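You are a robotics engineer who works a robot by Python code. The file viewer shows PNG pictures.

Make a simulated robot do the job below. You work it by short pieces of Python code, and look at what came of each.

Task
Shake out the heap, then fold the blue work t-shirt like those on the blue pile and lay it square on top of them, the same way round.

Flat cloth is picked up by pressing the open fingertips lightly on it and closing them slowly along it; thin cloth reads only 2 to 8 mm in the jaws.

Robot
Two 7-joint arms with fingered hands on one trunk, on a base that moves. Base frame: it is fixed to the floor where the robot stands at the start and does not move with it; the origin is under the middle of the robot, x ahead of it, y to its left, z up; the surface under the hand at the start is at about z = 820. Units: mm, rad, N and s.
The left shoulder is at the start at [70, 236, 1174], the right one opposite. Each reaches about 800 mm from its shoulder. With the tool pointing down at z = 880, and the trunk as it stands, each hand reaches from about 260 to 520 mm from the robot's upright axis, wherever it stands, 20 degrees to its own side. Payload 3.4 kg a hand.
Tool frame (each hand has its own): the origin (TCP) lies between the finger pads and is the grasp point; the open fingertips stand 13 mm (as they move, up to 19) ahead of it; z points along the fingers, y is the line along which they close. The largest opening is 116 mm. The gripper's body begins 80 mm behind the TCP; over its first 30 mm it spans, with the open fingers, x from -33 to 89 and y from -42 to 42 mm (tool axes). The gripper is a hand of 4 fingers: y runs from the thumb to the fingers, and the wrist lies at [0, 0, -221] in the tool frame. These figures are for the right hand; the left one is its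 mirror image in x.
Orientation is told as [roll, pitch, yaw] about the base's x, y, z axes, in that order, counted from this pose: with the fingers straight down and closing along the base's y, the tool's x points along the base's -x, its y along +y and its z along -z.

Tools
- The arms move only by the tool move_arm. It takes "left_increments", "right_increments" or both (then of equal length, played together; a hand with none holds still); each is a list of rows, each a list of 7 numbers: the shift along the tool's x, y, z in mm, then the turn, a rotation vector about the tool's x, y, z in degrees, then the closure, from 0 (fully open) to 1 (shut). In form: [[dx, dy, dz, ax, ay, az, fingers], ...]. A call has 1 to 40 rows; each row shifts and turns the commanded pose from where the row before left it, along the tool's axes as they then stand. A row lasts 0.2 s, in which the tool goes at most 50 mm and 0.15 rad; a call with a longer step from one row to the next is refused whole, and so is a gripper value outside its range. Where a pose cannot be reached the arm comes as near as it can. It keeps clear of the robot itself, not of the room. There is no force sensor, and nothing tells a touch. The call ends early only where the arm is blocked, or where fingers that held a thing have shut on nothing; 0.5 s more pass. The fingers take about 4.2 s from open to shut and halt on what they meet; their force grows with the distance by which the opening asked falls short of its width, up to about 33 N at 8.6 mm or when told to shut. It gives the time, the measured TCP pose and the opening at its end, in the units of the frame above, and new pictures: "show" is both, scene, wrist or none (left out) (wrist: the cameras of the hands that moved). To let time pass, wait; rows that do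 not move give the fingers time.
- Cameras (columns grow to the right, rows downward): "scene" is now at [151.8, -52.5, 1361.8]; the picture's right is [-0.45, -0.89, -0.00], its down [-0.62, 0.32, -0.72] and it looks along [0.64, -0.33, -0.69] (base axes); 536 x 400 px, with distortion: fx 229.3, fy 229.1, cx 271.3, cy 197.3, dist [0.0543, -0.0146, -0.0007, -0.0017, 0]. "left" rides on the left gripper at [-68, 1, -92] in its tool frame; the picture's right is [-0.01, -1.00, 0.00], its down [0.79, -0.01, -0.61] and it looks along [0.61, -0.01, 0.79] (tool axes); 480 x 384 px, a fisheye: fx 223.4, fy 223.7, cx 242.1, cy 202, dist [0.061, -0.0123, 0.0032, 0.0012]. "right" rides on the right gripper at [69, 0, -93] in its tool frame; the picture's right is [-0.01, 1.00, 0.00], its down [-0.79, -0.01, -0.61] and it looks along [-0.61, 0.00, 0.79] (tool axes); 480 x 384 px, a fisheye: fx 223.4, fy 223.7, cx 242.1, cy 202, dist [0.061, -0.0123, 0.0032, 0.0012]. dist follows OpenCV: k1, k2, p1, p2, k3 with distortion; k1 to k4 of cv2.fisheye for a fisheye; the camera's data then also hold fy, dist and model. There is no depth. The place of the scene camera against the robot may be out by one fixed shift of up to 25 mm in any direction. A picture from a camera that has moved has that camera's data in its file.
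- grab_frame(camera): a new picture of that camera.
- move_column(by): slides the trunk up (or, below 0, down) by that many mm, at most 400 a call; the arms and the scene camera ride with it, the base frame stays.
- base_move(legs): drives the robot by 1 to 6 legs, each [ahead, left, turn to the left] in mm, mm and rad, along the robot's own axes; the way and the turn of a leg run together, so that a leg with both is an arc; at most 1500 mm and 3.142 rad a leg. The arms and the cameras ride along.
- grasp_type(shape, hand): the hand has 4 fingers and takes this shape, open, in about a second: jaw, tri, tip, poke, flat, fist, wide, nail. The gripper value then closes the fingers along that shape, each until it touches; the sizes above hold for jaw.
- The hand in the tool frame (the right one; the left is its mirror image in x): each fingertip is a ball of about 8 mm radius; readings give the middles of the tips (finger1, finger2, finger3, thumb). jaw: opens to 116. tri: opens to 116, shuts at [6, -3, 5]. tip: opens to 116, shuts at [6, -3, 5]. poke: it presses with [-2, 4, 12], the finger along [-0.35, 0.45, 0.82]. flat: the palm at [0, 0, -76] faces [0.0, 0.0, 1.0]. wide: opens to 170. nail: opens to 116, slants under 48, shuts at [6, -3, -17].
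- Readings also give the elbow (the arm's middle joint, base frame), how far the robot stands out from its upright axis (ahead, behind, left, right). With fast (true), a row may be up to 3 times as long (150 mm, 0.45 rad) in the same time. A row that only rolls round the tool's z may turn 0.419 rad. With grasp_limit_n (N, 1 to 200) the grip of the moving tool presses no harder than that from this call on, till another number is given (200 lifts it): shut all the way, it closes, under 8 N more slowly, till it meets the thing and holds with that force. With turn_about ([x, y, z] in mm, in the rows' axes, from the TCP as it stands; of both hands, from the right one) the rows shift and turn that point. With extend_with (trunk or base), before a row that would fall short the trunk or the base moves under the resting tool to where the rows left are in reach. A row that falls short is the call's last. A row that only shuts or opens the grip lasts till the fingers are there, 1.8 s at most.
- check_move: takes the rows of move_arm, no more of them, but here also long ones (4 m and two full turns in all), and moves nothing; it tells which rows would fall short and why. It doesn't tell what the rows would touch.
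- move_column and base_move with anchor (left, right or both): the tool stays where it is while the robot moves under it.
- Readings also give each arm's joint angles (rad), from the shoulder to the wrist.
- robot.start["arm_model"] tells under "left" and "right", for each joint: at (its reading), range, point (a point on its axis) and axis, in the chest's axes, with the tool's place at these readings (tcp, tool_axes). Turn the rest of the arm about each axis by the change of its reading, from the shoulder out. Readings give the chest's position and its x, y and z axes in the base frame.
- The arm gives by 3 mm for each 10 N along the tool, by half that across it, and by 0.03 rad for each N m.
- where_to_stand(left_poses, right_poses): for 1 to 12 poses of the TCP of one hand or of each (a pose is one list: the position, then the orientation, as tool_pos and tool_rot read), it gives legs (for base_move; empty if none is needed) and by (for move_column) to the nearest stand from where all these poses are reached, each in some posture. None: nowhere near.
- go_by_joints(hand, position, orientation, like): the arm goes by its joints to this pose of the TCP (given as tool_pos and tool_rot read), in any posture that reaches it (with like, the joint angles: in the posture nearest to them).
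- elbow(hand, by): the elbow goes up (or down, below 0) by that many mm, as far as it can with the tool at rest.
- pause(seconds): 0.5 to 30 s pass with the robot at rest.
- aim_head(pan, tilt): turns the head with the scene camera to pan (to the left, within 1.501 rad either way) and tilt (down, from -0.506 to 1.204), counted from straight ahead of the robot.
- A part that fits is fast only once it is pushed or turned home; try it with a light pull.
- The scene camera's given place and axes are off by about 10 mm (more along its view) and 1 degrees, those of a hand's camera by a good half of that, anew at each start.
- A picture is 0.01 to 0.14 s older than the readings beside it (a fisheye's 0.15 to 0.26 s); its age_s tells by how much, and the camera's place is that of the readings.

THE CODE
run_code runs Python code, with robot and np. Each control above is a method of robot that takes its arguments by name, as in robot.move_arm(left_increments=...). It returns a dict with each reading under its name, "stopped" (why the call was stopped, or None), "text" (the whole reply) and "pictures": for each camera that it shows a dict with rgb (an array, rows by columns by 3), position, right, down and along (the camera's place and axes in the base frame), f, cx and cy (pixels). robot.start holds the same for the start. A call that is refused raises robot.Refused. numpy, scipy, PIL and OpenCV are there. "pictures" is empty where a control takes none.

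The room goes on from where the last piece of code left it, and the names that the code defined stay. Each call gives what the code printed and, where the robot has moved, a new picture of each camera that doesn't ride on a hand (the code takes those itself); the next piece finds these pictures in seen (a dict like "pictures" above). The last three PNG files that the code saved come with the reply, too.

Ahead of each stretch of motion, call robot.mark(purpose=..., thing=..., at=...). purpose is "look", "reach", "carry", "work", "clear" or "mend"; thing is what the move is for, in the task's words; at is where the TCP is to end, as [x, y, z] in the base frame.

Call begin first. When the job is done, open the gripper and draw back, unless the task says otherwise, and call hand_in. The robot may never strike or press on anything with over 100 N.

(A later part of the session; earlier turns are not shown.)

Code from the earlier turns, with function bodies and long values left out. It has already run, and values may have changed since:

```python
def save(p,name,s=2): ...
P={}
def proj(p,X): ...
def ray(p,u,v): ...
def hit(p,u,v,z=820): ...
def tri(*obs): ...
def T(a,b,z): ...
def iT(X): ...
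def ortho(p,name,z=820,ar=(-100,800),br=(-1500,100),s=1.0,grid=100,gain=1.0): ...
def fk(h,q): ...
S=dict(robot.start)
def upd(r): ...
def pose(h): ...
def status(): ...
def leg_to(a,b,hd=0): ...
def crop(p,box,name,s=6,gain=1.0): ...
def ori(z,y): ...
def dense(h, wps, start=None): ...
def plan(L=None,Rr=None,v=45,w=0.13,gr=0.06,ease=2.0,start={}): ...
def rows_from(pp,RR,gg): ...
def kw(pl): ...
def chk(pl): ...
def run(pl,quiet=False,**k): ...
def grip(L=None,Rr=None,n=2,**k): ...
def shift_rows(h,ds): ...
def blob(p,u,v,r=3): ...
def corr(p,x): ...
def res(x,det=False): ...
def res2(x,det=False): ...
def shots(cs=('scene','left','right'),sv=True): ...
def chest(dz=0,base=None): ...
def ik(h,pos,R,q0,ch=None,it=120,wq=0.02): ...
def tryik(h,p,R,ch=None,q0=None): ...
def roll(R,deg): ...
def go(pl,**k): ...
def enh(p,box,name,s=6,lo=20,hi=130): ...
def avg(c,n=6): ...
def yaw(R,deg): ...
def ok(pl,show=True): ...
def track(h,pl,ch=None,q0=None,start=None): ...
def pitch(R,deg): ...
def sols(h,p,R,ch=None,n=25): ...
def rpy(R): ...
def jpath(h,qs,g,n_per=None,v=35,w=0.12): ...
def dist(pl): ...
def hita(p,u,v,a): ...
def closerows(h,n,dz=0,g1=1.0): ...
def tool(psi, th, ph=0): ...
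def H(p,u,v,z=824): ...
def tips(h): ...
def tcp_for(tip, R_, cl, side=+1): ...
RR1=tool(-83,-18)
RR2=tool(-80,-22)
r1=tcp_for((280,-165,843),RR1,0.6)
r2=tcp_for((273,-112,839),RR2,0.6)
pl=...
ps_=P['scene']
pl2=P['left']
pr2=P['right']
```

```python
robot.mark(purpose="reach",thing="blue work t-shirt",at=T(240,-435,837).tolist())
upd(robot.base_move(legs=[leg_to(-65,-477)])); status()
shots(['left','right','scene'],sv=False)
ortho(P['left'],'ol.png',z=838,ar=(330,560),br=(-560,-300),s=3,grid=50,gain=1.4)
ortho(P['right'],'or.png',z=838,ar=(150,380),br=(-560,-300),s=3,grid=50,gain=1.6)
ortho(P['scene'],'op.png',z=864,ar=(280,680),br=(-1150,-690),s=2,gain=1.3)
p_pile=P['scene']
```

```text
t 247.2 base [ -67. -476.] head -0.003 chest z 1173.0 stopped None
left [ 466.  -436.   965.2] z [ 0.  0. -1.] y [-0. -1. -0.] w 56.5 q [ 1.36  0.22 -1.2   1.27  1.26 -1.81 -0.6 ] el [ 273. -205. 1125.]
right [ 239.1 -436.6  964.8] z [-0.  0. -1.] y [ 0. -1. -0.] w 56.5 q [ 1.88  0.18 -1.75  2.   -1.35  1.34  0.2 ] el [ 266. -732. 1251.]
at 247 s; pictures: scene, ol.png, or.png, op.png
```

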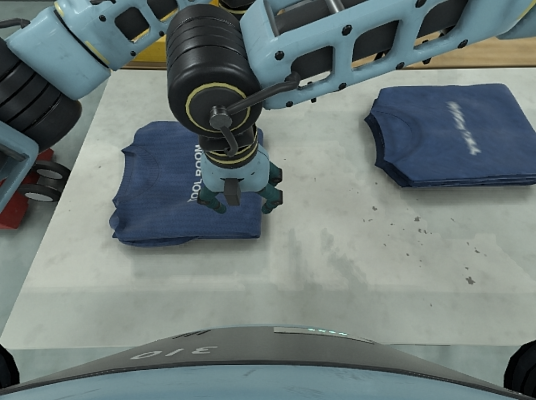

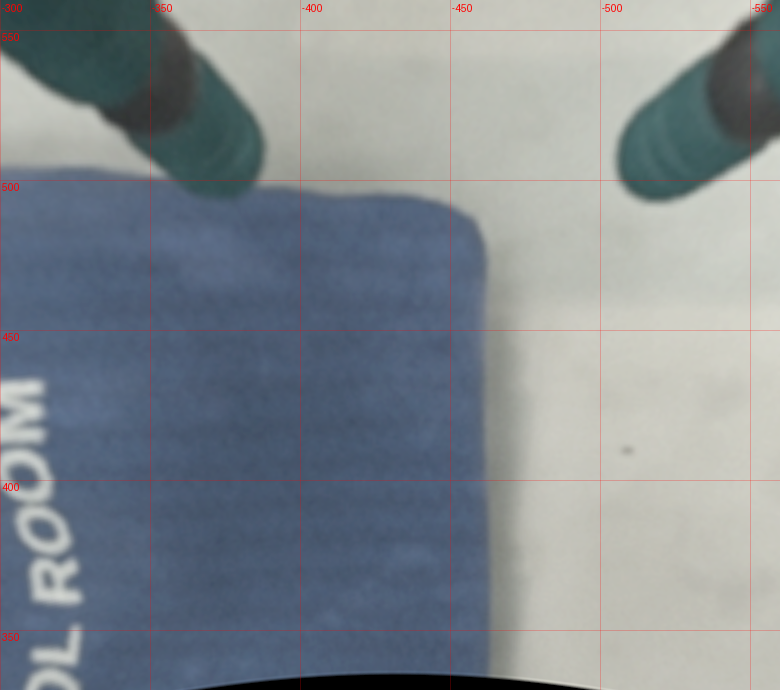

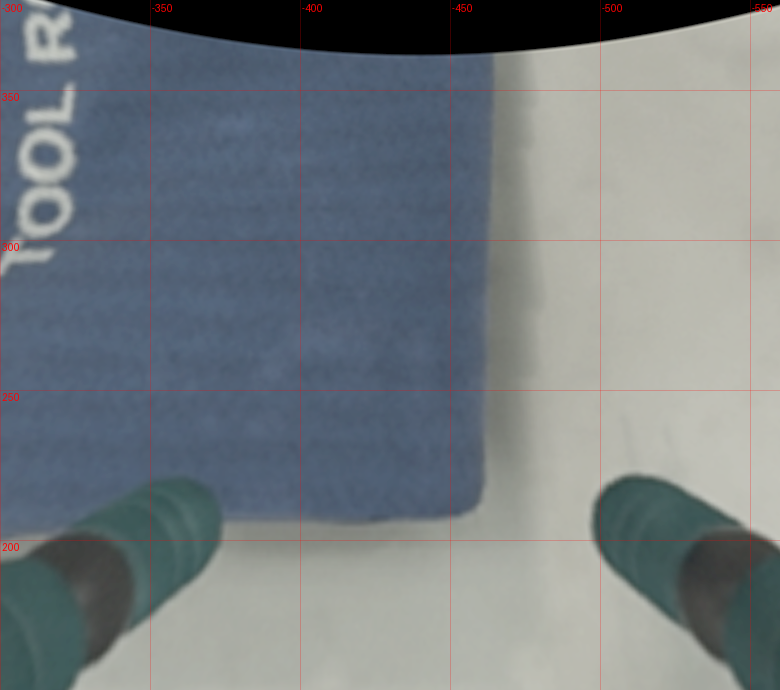

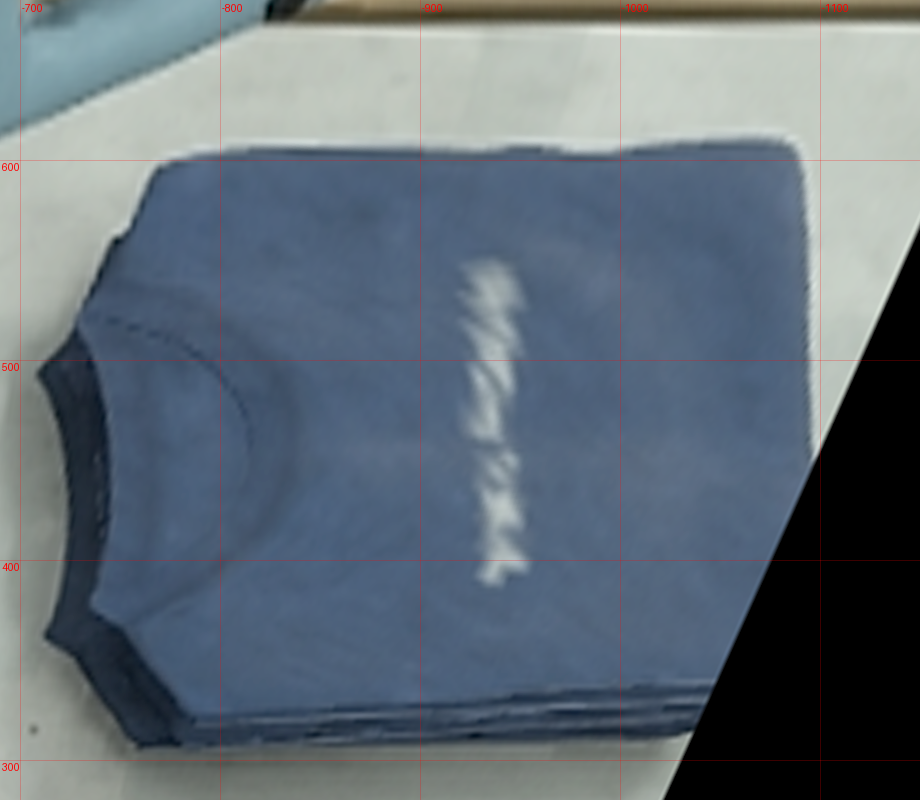

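```python
Rg=tool(-90,-3)
pl=plan(L=[((461,-438,880),Rg,0.5),((460,-438,837),Rg,0.5)],Rr=[((240,-438,880),Rg,0.5),((241,-438,837),Rg,0.5)],v=30,w=0.12)
go(pl)
print(tips('left'),tips('right'))
shots(['left','right'],sv=False)
crop(P['left'],(0,0,480,384),'l2.png',2,1.4)
crop(P['right'],(0,0,480,384),'r2.png',2,1.4)
```

```text
t 249.1 base [ -67. -476.] head -0.003 chest z 1173.2 stopped None
left [ 460.  -436.7  838.7] z [ 0.    0.06 -1.  ] y [-0.   -1.   -0.06] w 57.2 q [ 1.17  0.18 -1.32  1.18  1.11 -1.61 -0.62] el [ 259. -217. 1073.]
right [ 240.9 -436.4  838.9] z [ 0.01  0.06 -1.  ] y [ 0.   -1.   -0.06] w 56.9 q [ 1.66  0.14 -2.    1.97 -1.68  1.09  0.26] el [ 278. -724. 1186.]
[[ 442. -472.  832.]
 [ 479. -474.  832.]
 [ 480. -400.  836.]
 [ 442. -400.  836.]] [[ 260. -473.  833.]
 [ 222. -472.  832.]
 [ 222. -399.  837.]
 [ 259. -399.  838.]]
at 249 s; pictures: scene, l2.png, r2.png
```

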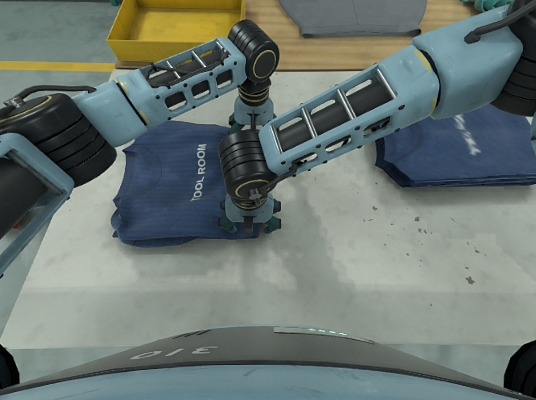

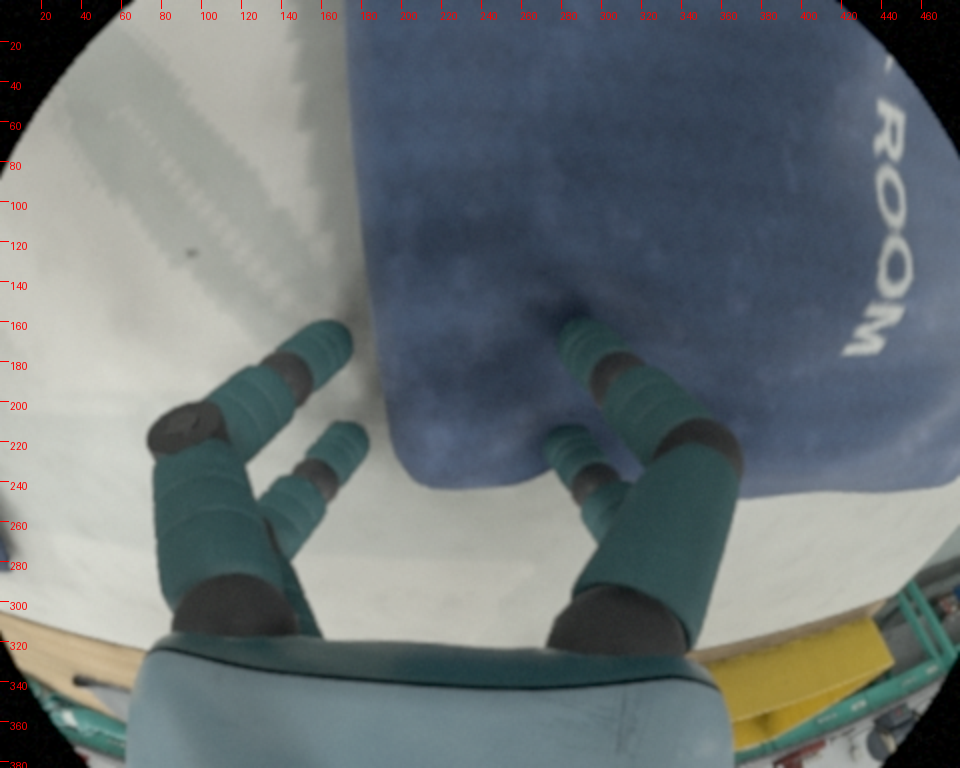

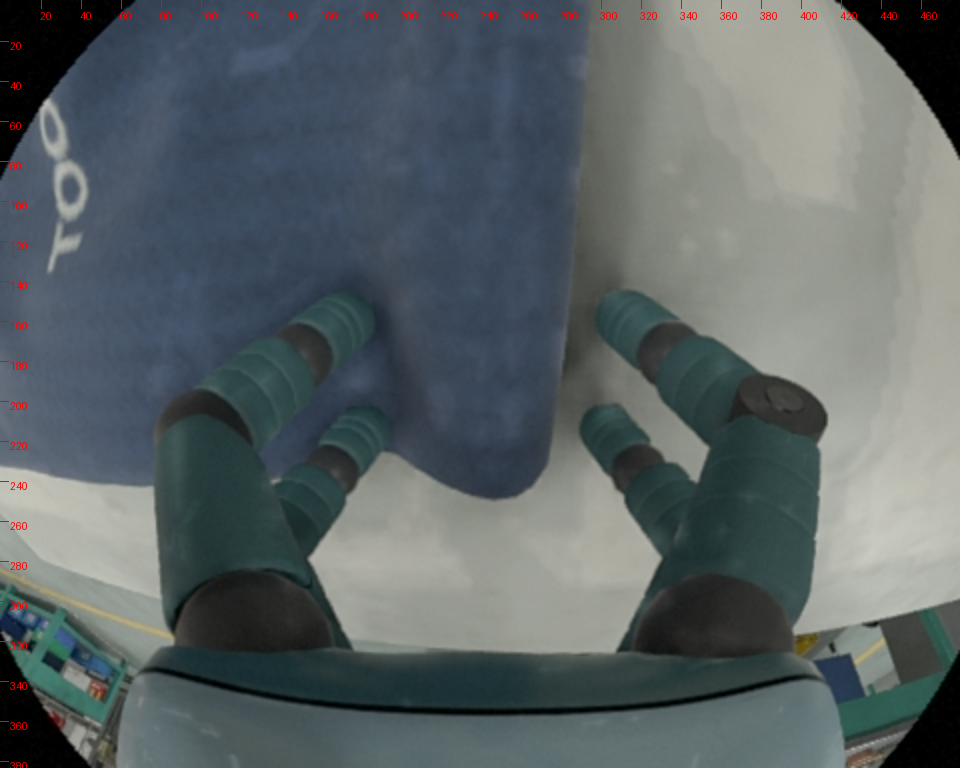

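```python
grip(L=1,Rr=1)
print(tips('left'),tips('right'))
shots(['left','right'],sv=False)
crop(P['left'],(0,0,480,384),'l2.png',2,1.4)
crop(P['right'],(0,0,480,384),'r2.png',2,1.4)
```

```text
t 252.6 base [ -67. -476.] head -0.003 chest z 1173.1 stopped None
left [ 459.8 -437.1  839.7] z [ 0.01  0.06 -1.  ] y [-0.   -1.   -0.06] w 15.1 q [ 1.17  0.18 -1.32  1.18  1.11 -1.61 -0.62] el [ 259. -217. 1073.]
right [ 240.9 -436.1  839.3] z [ 0.01  0.06 -1.  ] y [ 0.   -1.   -0.06] w 24.8 q [ 1.66  0.14 -2.    1.97 -1.68  1.09  0.26] el [ 278. -724. 1187.]
[[ 441. -439.  836.]
 [ 479. -439.  835.]
 [ 478. -420.  837.]
 [ 440. -416.  838.]] [[ 260. -432.  839.]
 [ 221. -436.  840.]
 [ 221. -416.  839.]
 [ 259. -412.  839.]]
at 253 s; pictures: scene, l2.png, r2.png
```

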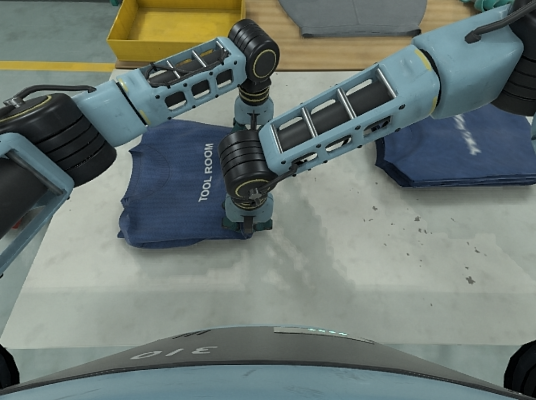

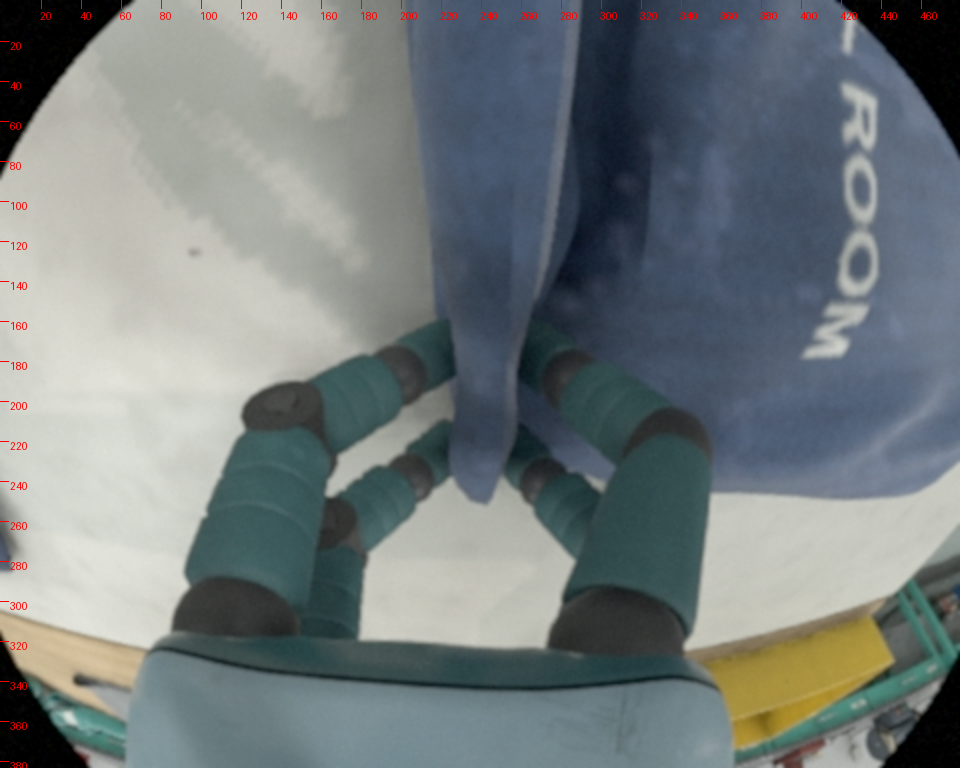

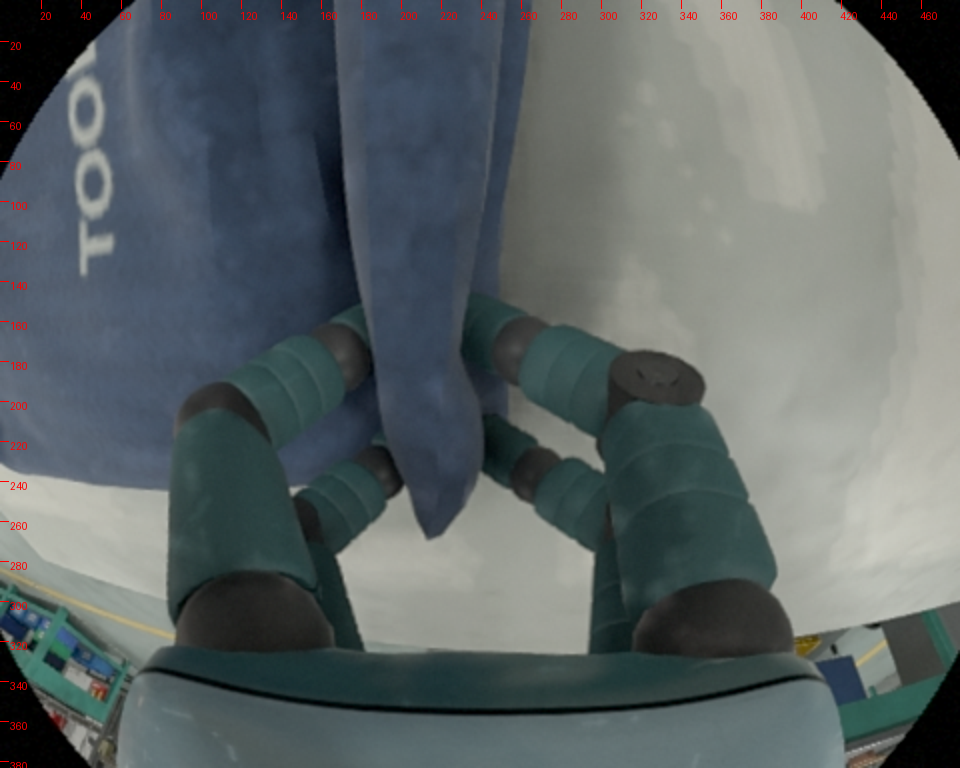

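```python
robot.mark(purpose="carry",thing="blue work t-shirt",at=T(364,-1070,888).tolist())
ps_=seen['scene']
R0=tool(-90,0)
pl=plan(L=[((462,-434,880),Rg,1),((480,-428,945),R0,1)],Rr=[((242,-434,880),Rg,1),((260,-428,945),R0,1)],v=20,w=0.12)
go(pl)
shots(['left','right','scene'],sv=False)
crop(P['left'],(0,0,480,384),'l2.png',2,1.4)
crop(P['right'],(0,0,480,384),'r2.png',2,1.4)
crop(P['scene'],(90,60,330,280),'s3.png',4,1.3)
```

```text
NOT RUN 28 left hand would fall short: row 22, 23, 24 (row 22: joint 7 at its end (1 is at the shoulder); short by 2.0 mm and 0.07 rad; another posture of the arm reaches the last pose; with extend_with the robot looks for a place from which the rows are in reach)
left fingertips at the last pose, as now bent (base frame): [[728.0, -540.0, 938.0], [691.0, -539.0, 935.0], [691.0, -558.0, 934.0], [729.0, -562.0, 936.0]]
right fingertips at the last pose, as now bent (base frame): [[489.0, -463.0, 939.0], [527.0, -459.0, 942.0], [527.0, -478.0, 937.0], [490.0, -483.0, 936.0]]
Traceback (most recent call last):
  File "code96", line 5, in <module>
    go(pl)
    ~~^^^^
  File "code24", line 6, in go
    print('NOT RUN',n,r['text'][:700]); raise RuntimeError('reach')
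                                        ^^^^^^^^^^^^^^^^^^^^^^^^^^^
RuntimeError: reach
at 253 s; pictures: scene
```

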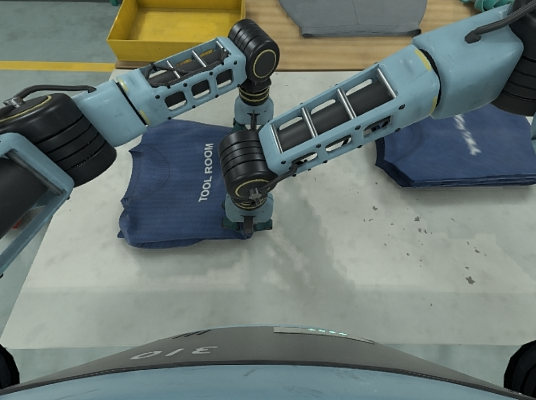

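```python
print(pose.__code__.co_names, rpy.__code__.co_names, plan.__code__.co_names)
R0=np.diag([-1.,1.,-1.])
status()
import types
used=set()
for k,f in list(globals().items()):
    if isinstance(f,types.FunctionType) and f.__code__.co_filename.startswith('code'):
        def names(c):
            s=set(c.co_names)
            for x in c.co_consts:
                if isinstance(x,types.CodeType): s|=names(x)
            return s
        used|={n for n in names(f.__code__) if n in globals() and not isinstance(globals()[n],(types.FunctionType,types.ModuleType))}
print(sorted(used))
Rd=tool(-90,0)
pl=plan(L=[((462,-434,880),Rg,1),((480,-428,945),Rd,1)],Rr=[((242,-434,880),Rg,1),((260,-428,945),Rd,1)],v=20,w=0.12)
ok(pl); print(np.round(pl['left'] if isinstance(pl,dict) and 'left' in pl else list(pl.values())[0],1))
```

```text
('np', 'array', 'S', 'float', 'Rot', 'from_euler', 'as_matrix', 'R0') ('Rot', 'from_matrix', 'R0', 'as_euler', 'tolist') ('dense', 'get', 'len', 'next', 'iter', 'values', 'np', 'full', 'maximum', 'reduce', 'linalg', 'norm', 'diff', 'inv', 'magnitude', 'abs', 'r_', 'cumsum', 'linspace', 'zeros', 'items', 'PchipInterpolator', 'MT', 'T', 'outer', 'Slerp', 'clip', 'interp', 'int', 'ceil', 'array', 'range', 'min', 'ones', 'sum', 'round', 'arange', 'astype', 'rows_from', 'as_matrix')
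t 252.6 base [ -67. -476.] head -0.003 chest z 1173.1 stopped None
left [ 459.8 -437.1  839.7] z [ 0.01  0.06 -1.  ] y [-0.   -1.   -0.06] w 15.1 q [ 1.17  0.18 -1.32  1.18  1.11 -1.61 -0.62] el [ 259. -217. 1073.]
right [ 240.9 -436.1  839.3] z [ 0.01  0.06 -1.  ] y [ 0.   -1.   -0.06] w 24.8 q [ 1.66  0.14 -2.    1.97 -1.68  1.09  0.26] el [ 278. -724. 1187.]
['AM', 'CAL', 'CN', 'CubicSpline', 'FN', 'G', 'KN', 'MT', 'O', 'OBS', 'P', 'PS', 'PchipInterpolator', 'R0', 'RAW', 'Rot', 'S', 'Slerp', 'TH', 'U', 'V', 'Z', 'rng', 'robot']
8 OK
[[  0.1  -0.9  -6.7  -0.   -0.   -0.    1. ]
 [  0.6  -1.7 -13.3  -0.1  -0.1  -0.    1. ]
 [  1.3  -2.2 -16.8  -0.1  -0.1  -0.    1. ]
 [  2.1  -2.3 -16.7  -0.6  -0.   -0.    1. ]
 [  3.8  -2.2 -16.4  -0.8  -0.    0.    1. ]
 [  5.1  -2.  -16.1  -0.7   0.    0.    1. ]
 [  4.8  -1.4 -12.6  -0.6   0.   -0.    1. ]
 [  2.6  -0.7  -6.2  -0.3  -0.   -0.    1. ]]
at 257 s; pictures: scene
```

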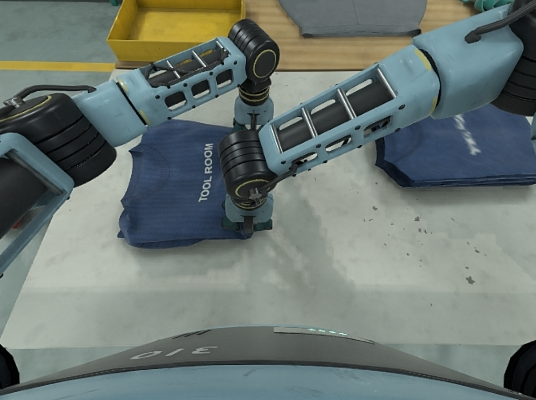

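```python
go(pl)
shots(['left','right','scene'],sv=False)
crop(P['left'],(0,0,480,384),'l2.png',2,1.4)
crop(P['right'],(0,0,480,384),'r2.png',2,1.4)
crop(P['scene'],(90,60,330,280),'s3.png',4,1.3)
```

```text
t 263.3 base [ -67. -476.] head -0.003 chest z 1173.9 stopped None
left [ 480.5 -427.1  942.2] z [-0.   -0.01 -1.  ] y [ 0.   -1.    0.01] w 15.1 q [ 1.33  0.22 -1.21  1.2   1.24 -1.75 -0.66] el [ 271. -207. 1118.]
right [ 261.1 -427.8  942.5] z [-0.01 -0.01 -1.  ] y [-0.   -1.    0.01] w 24.5 q [ 1.83  0.14 -1.8   1.9  -1.38  1.32  0.14] el [ 271. -722. 1237.]
at 263 s; pictures: scene, l2.png, r2.png, s3.png
```

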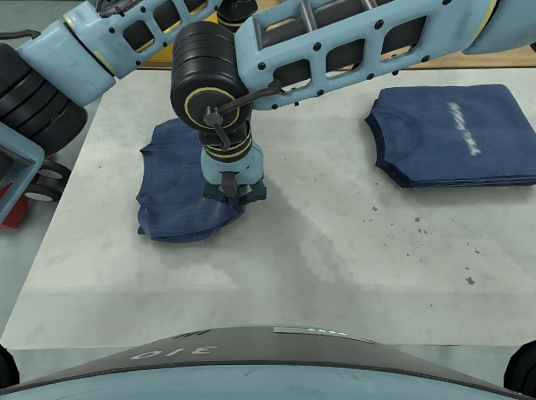

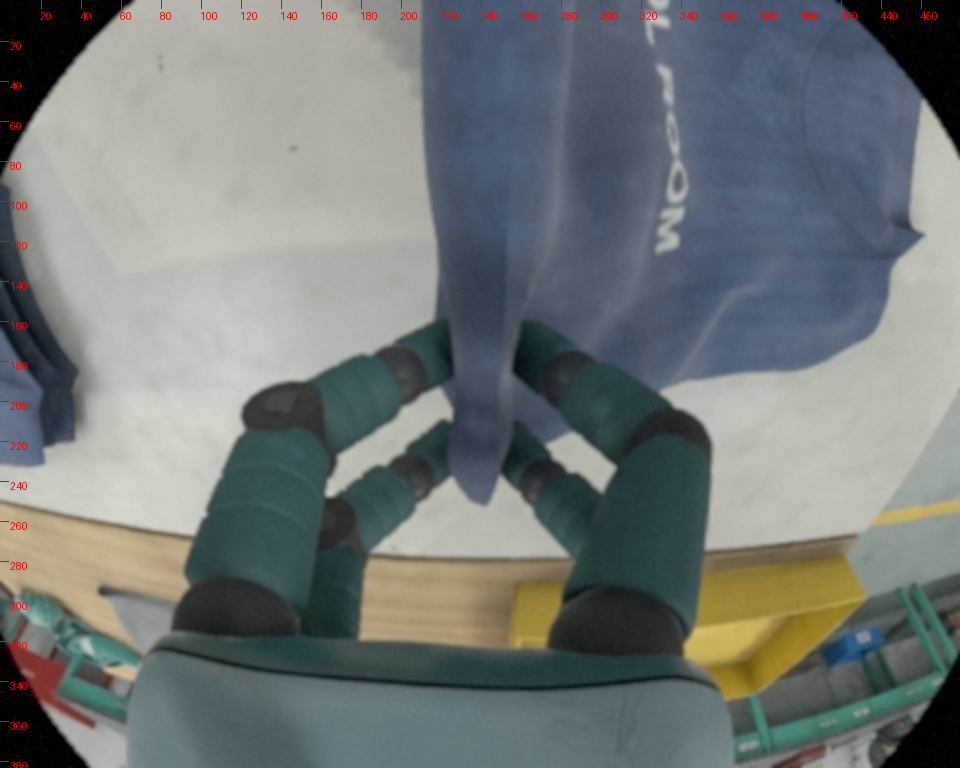

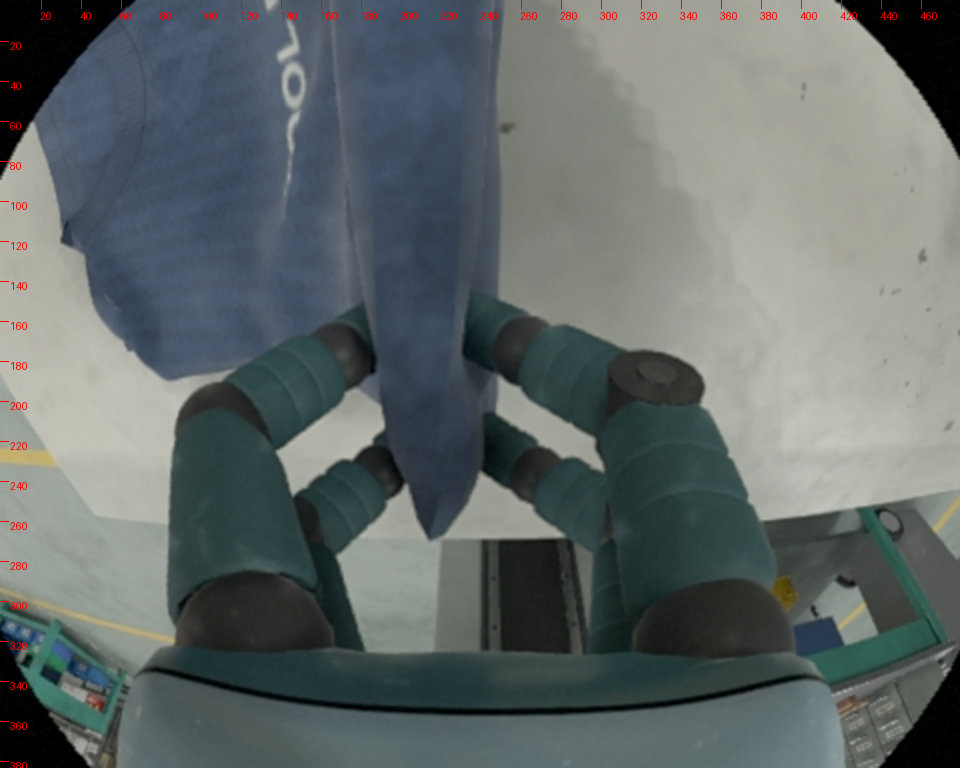

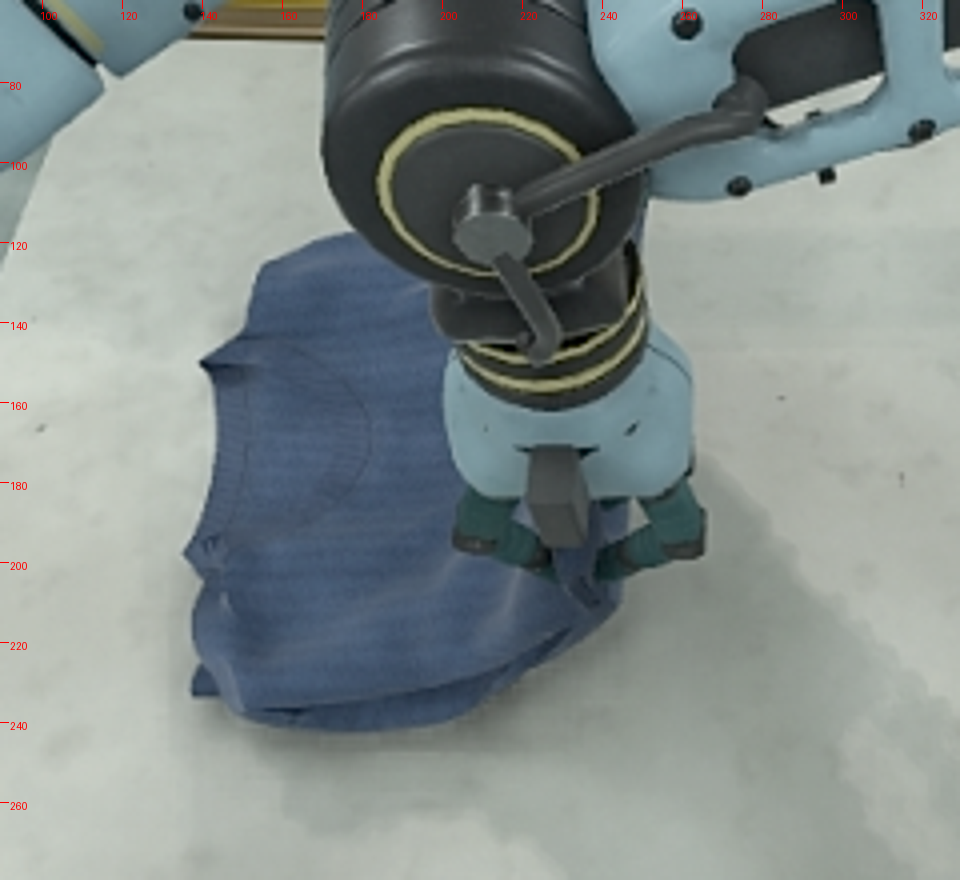

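```python
chf=chest(base=(0,-1040,0,1174)); qL=np.array(S['left_joint angles']); qR=np.array(S['right_joint angles'])
for th,ph in [(0,0),(-8,0),(-10,12),(-20,15)]:
    tryik('left',(584,-1070,890),tool(-90,th,ph),chf,qL); tryik('right',(364,-1076,890),tool(-90,th,ph),chf,qR)
pl=plan(L=[((516,-424,975),Rd,1)],Rr=[((296,-426,975),Rd,1)],v=20,w=0.12)
go(pl)
upd(robot.base_move(legs=[leg_to(0,-720)])); status()
shots(['left','right','scene'],sv=False)
crop(P['left'],(0,0,480,384),'l2.png',2,1.4)
crop(P['right'],(0,0,480,384),'r2.png',2,1.4)
ortho(P['scene'],'o.png',z=835,ar=(250,700),br=(-1180,-330),s=1.5,gain=1.3)
```

```text
left (584, -1070, 890) q [ 1.42 -0.37 -1.31  0.2   1.23 -1.49 -1.  ] err 3 0.01 el [ 310. -928. 1144.]
right (364, -1076, 890) q [ 1.6   0.46 -1.8   1.99 -1.63  1.36 -0.03] err 0 0.0 el [  325. -1371.  1177.]
left (584, -1070, 890) q [ 1.43 -0.38 -1.35  0.05  1.15 -1.53 -1.01] err 73 0.11 el [ 310. -930. 1148.]
right (364, -1076, 890) q [ 1.52  0.59 -1.73  2.06 -1.69  1.28 -0.09] err 0 0.0 el [  310. -1403.  1158.]
left (584, -1070, 890) q [ 1.39 -0.24 -1.5   0.63  1.1  -1.5  -0.66] err 0 0.0 el [ 323. -895. 1130.]
right (364, -1076, 890) q [ 1.52  0.64 -1.78  2.23 -1.97  1.25  0.08] err 0 0.0 el [  304. -1414.  1158.]
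left (584, -1070, 890) q [ 1.38 -0.38 -1.5   0.31  0.94 -1.53 -0.71] err 55 0.09 el [ 307. -931. 1130.]
right (364, -1076, 890) q [ 1.36  0.81 -1.69  2.32 -2.12  1.12 -0.01] err 0 0.0 el [  272. -1452.  1128.]
t 265.0 base [ -67. -476.] head -0.003 chest z 1173.9 stopped None
left [ 516.7 -424.4  975. ] z [ 0. -0. -1.] y [-0. -1.  0.] w 15.1 q [ 1.43  0.11 -1.2   0.94  1.24 -1.77 -0.81] el [ 278. -237. 1147.]
right [ 296.3 -425.9  975.1] z [ 0. -0. -1.] y [ 0. -1.  0.] w 24.5 q [ 1.85  0.16 -1.74  1.79 -1.32  1.39  0.01] el [ 269. -726. 1246.]
t 267.6 base [   3. -721.] head 0.008 chest z 1173.9 stopped None
left [ 585.2 -664.9  974.9] z [ 0.  0. -1.] y [ 0. -1.  0.] w 15.1 q [ 1.43  0.11 -1.2   0.94  1.24 -1.77 -0.81] el [ 345. -479. 1147.]
right [ 364.7 -668.   975. ] z [ 0. -0. -1.] y [ 0.01 -1.    0.  ] w 24.5 q [ 1.85  0.16 -1.74  1.79 -1.32  1.39  0.01] el [ 340. -969. 1246.]
at 268 s; pictures: scene, l2.png, r2.png, o.png
```

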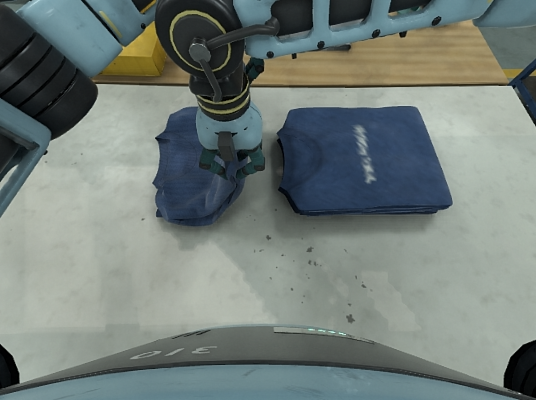

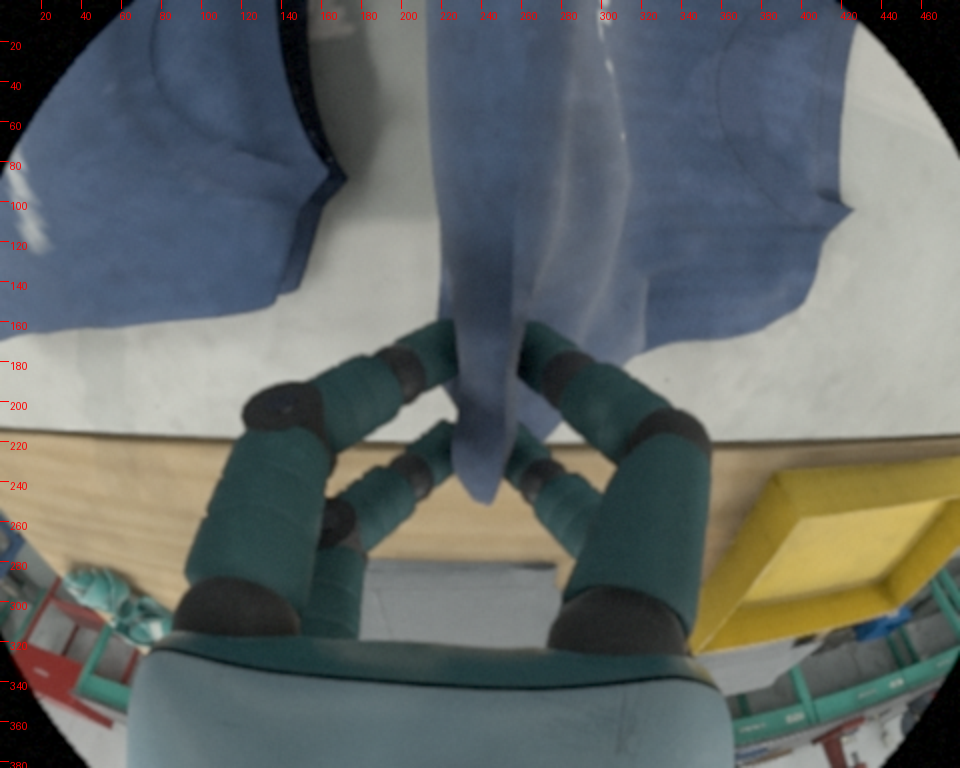

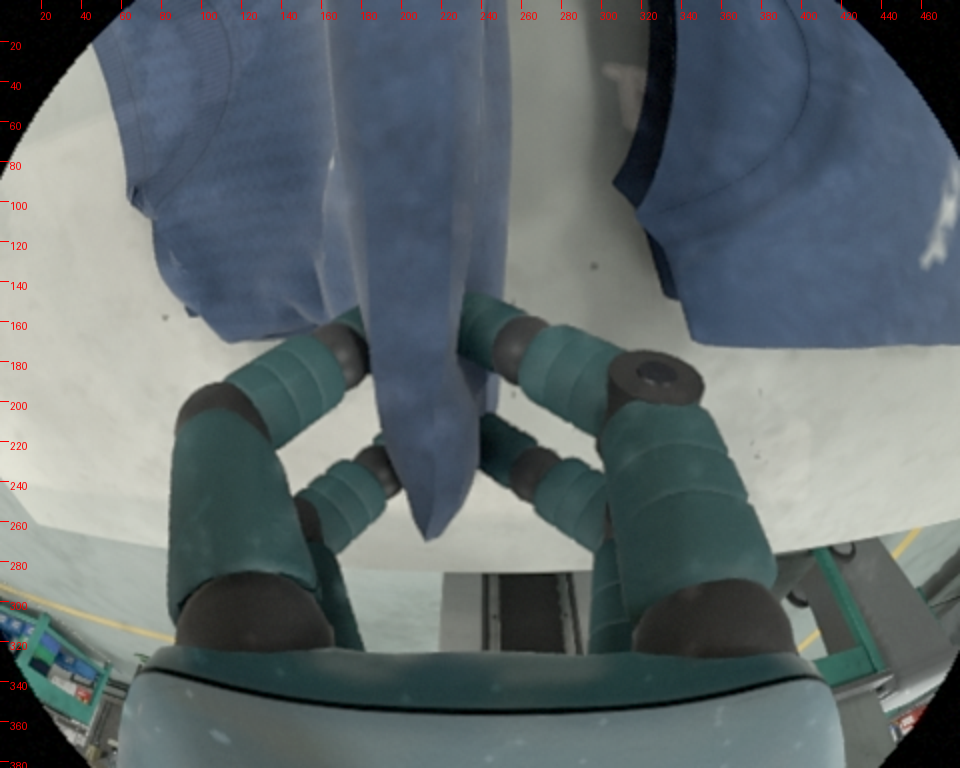

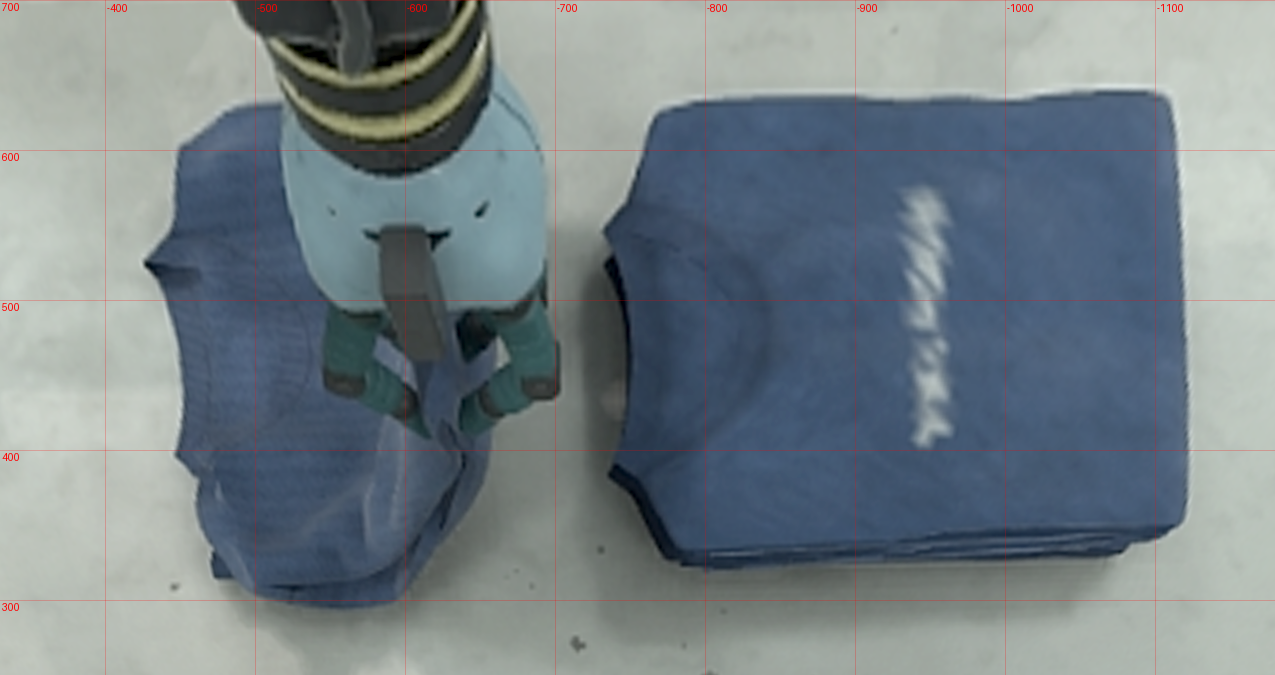

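```python
p_pile=P['scene']; pl3=P['left']; pr3=P['right']
ortho(p_pile,'op.png',z=864,ar=(280,680),br=(-1150,-690),s=2.5,grid=50,gain=1.3)
crop(p_pile,(265,95,465,225),'s5.png',6,1.4)
print('far neck',[ (np.round(iT(x[0])),x[1]) for x in [tri((pl3,165,83),(p_pile,277.5,131))]])
print('near neck',[ (np.round(iT(x[0])),x[1]) for x in [tri((pr3,318,104),(p_pile,279,188))]])
print('near sh',H(pr3,347,171,864),'near edge',H(pr3,470,173,864),'far sh',H(pl3,137,152,864),'far edge',H(pl3,10,168,864))
```

```text
far neck [(array([ 530., -732.,  860.]), [2.7, 2.7])]
near neck [(array([ 388., -743.,  837.]), [5.0, 5.0])]
near sh [ 325. -785.  864.] near edge [  336. -1000.   864.] far sh [ 595. -769.  864.] far edge [ 600. -992.  864.]
at 268 s; pictures: op.png, s5.png
```

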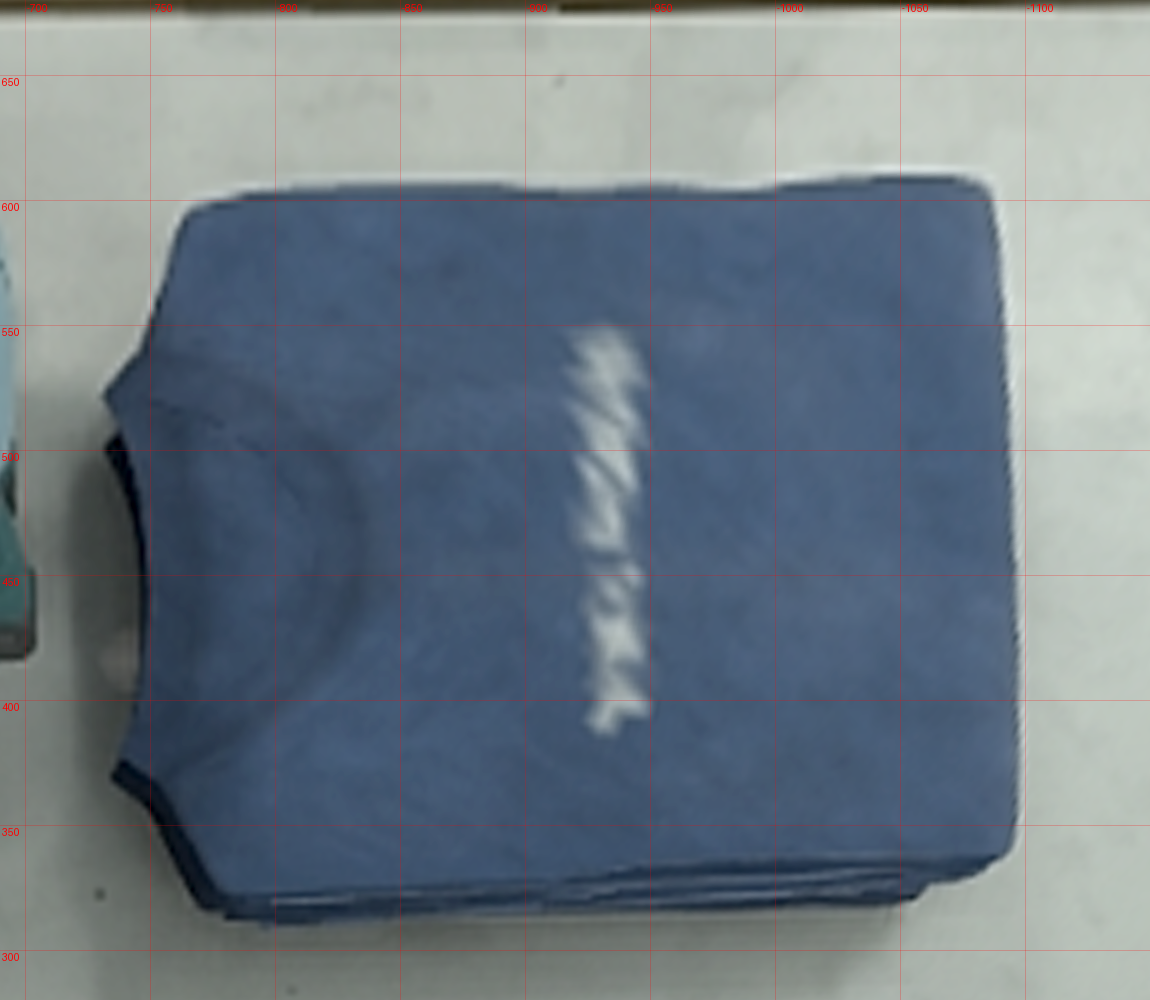

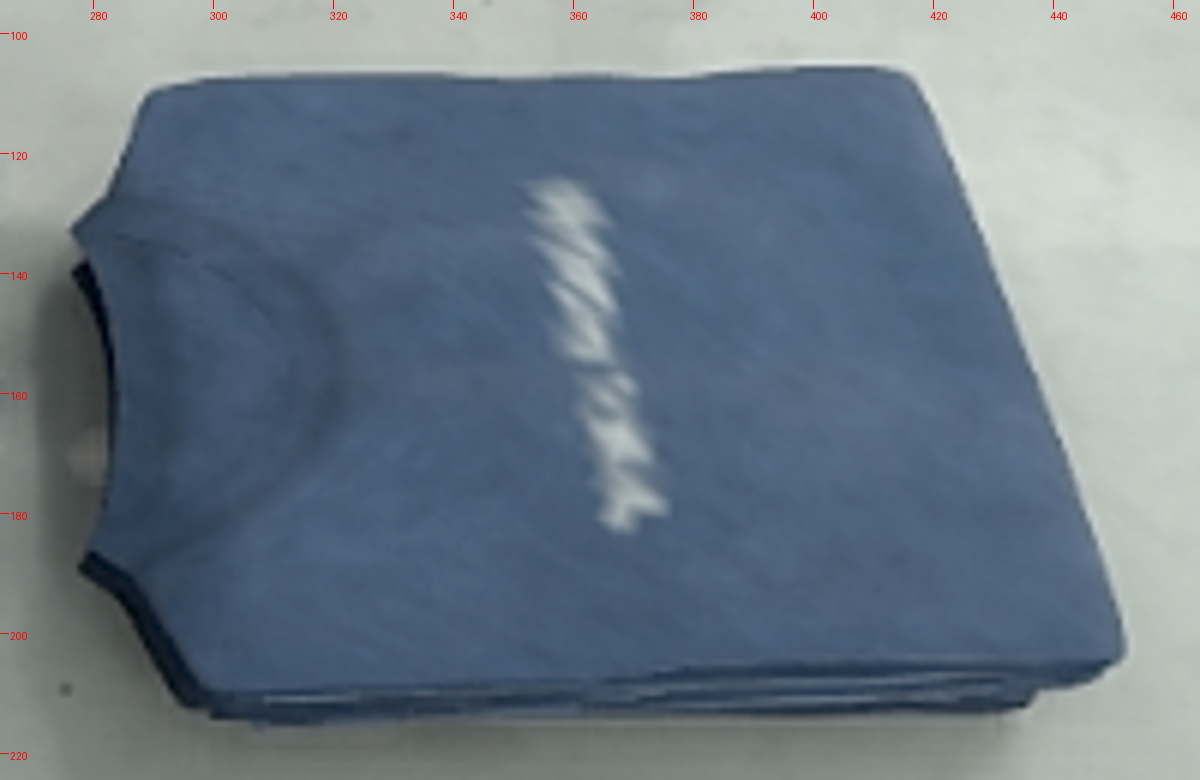

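```python
upd(robot.base_move(legs=[leg_to(2,-900)])); status()
shots(['left','right','scene'],sv=False)
crop(P['right'],(0,0,480,384),'r2.png',2,1.4)
crop(P['scene'],(120,70,400,260),'s3.png',4,1.3)
ortho(P['scene'],'o.png',z=864,ar=(250,700),br=(-1180,-500),s=1.5,grid=50,gain=1.3)
```

```text
t 269.6 base [   2. -897.] head -0.004 chest z 1173.9 stopped None
left [ 585.1 -848.3  975. ] z [ 0.  0. -1.] y [-0. -1. -0.] w 15.1 q [ 1.43  0.11 -1.2   0.94  1.24 -1.77 -0.81] el [ 347. -658. 1147.]
right [ 364.8 -849.3  975.1] z [ 0.  0. -1.] y [ 0. -1.  0.] w 24.5 q [ 1.85  0.16 -1.74  1.79 -1.32  1.39  0.01] el [  337. -1148.  1246.]
at 270 s; pictures: scene, r2.png, s3.png, o.png
```

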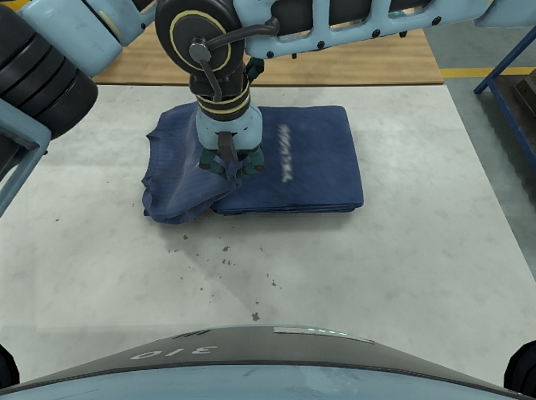

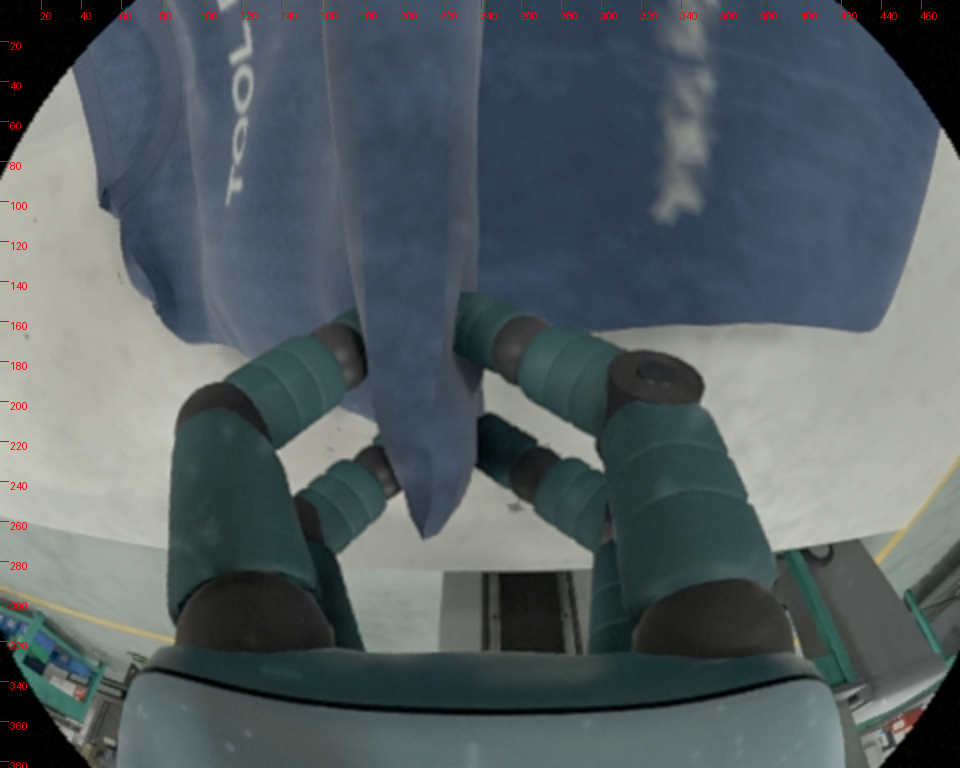

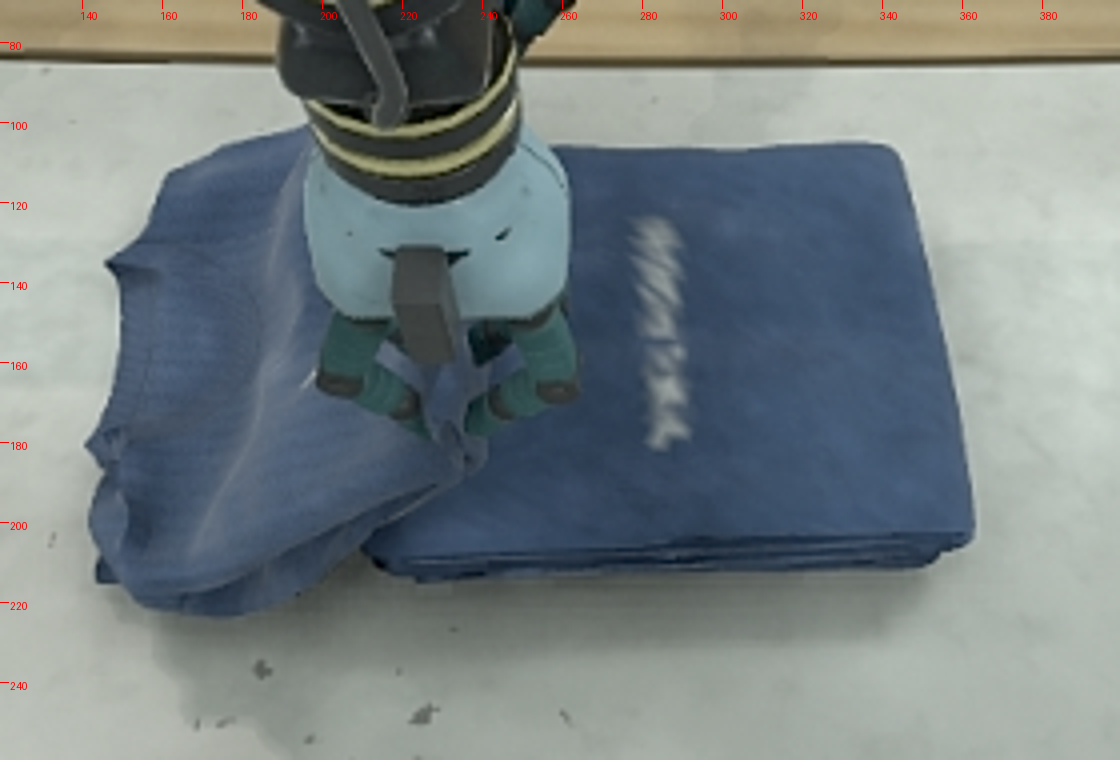

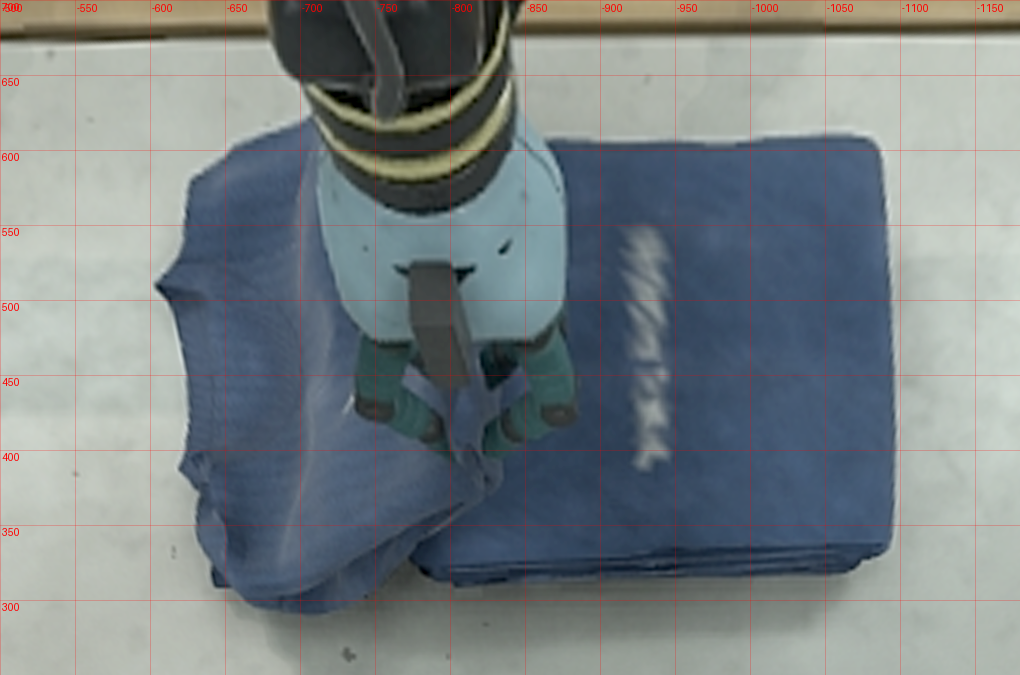

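```python
upd(robot.base_move(legs=[leg_to(3,-1035)])); status()
shots(['left','right','scene'],sv=False)
crop(P['left'],(0,0,480,384),'l2.png',2,1.4)
crop(P['right'],(0,0,480,384),'r2.png',2,1.4)
crop(P['scene'],(110,80,330,240),'s3.png',5,1.3)
```

```text
t 271.7 base [    3. -1039.] head 0.0 chest z 1173.9 stopped None
left [ 586.4 -987.9  974.9] z [ 0.  0. -1.] y [-0. -1. -0.] w 15.1 q [ 1.43  0.11 -1.2   0.94  1.24 -1.77 -0.81] el [ 347. -799. 1147.]
right [ 366.  -989.6  975. ] z [ 0.  0. -1.] y [ 0. -1.  0.] w 24.5 q [ 1.85  0.16 -1.74  1.79 -1.32  1.39  0.01] el [  339. -1288.  1246.]
at 272 s; pictures: scene, l2.png, r2.png, s3.png
```

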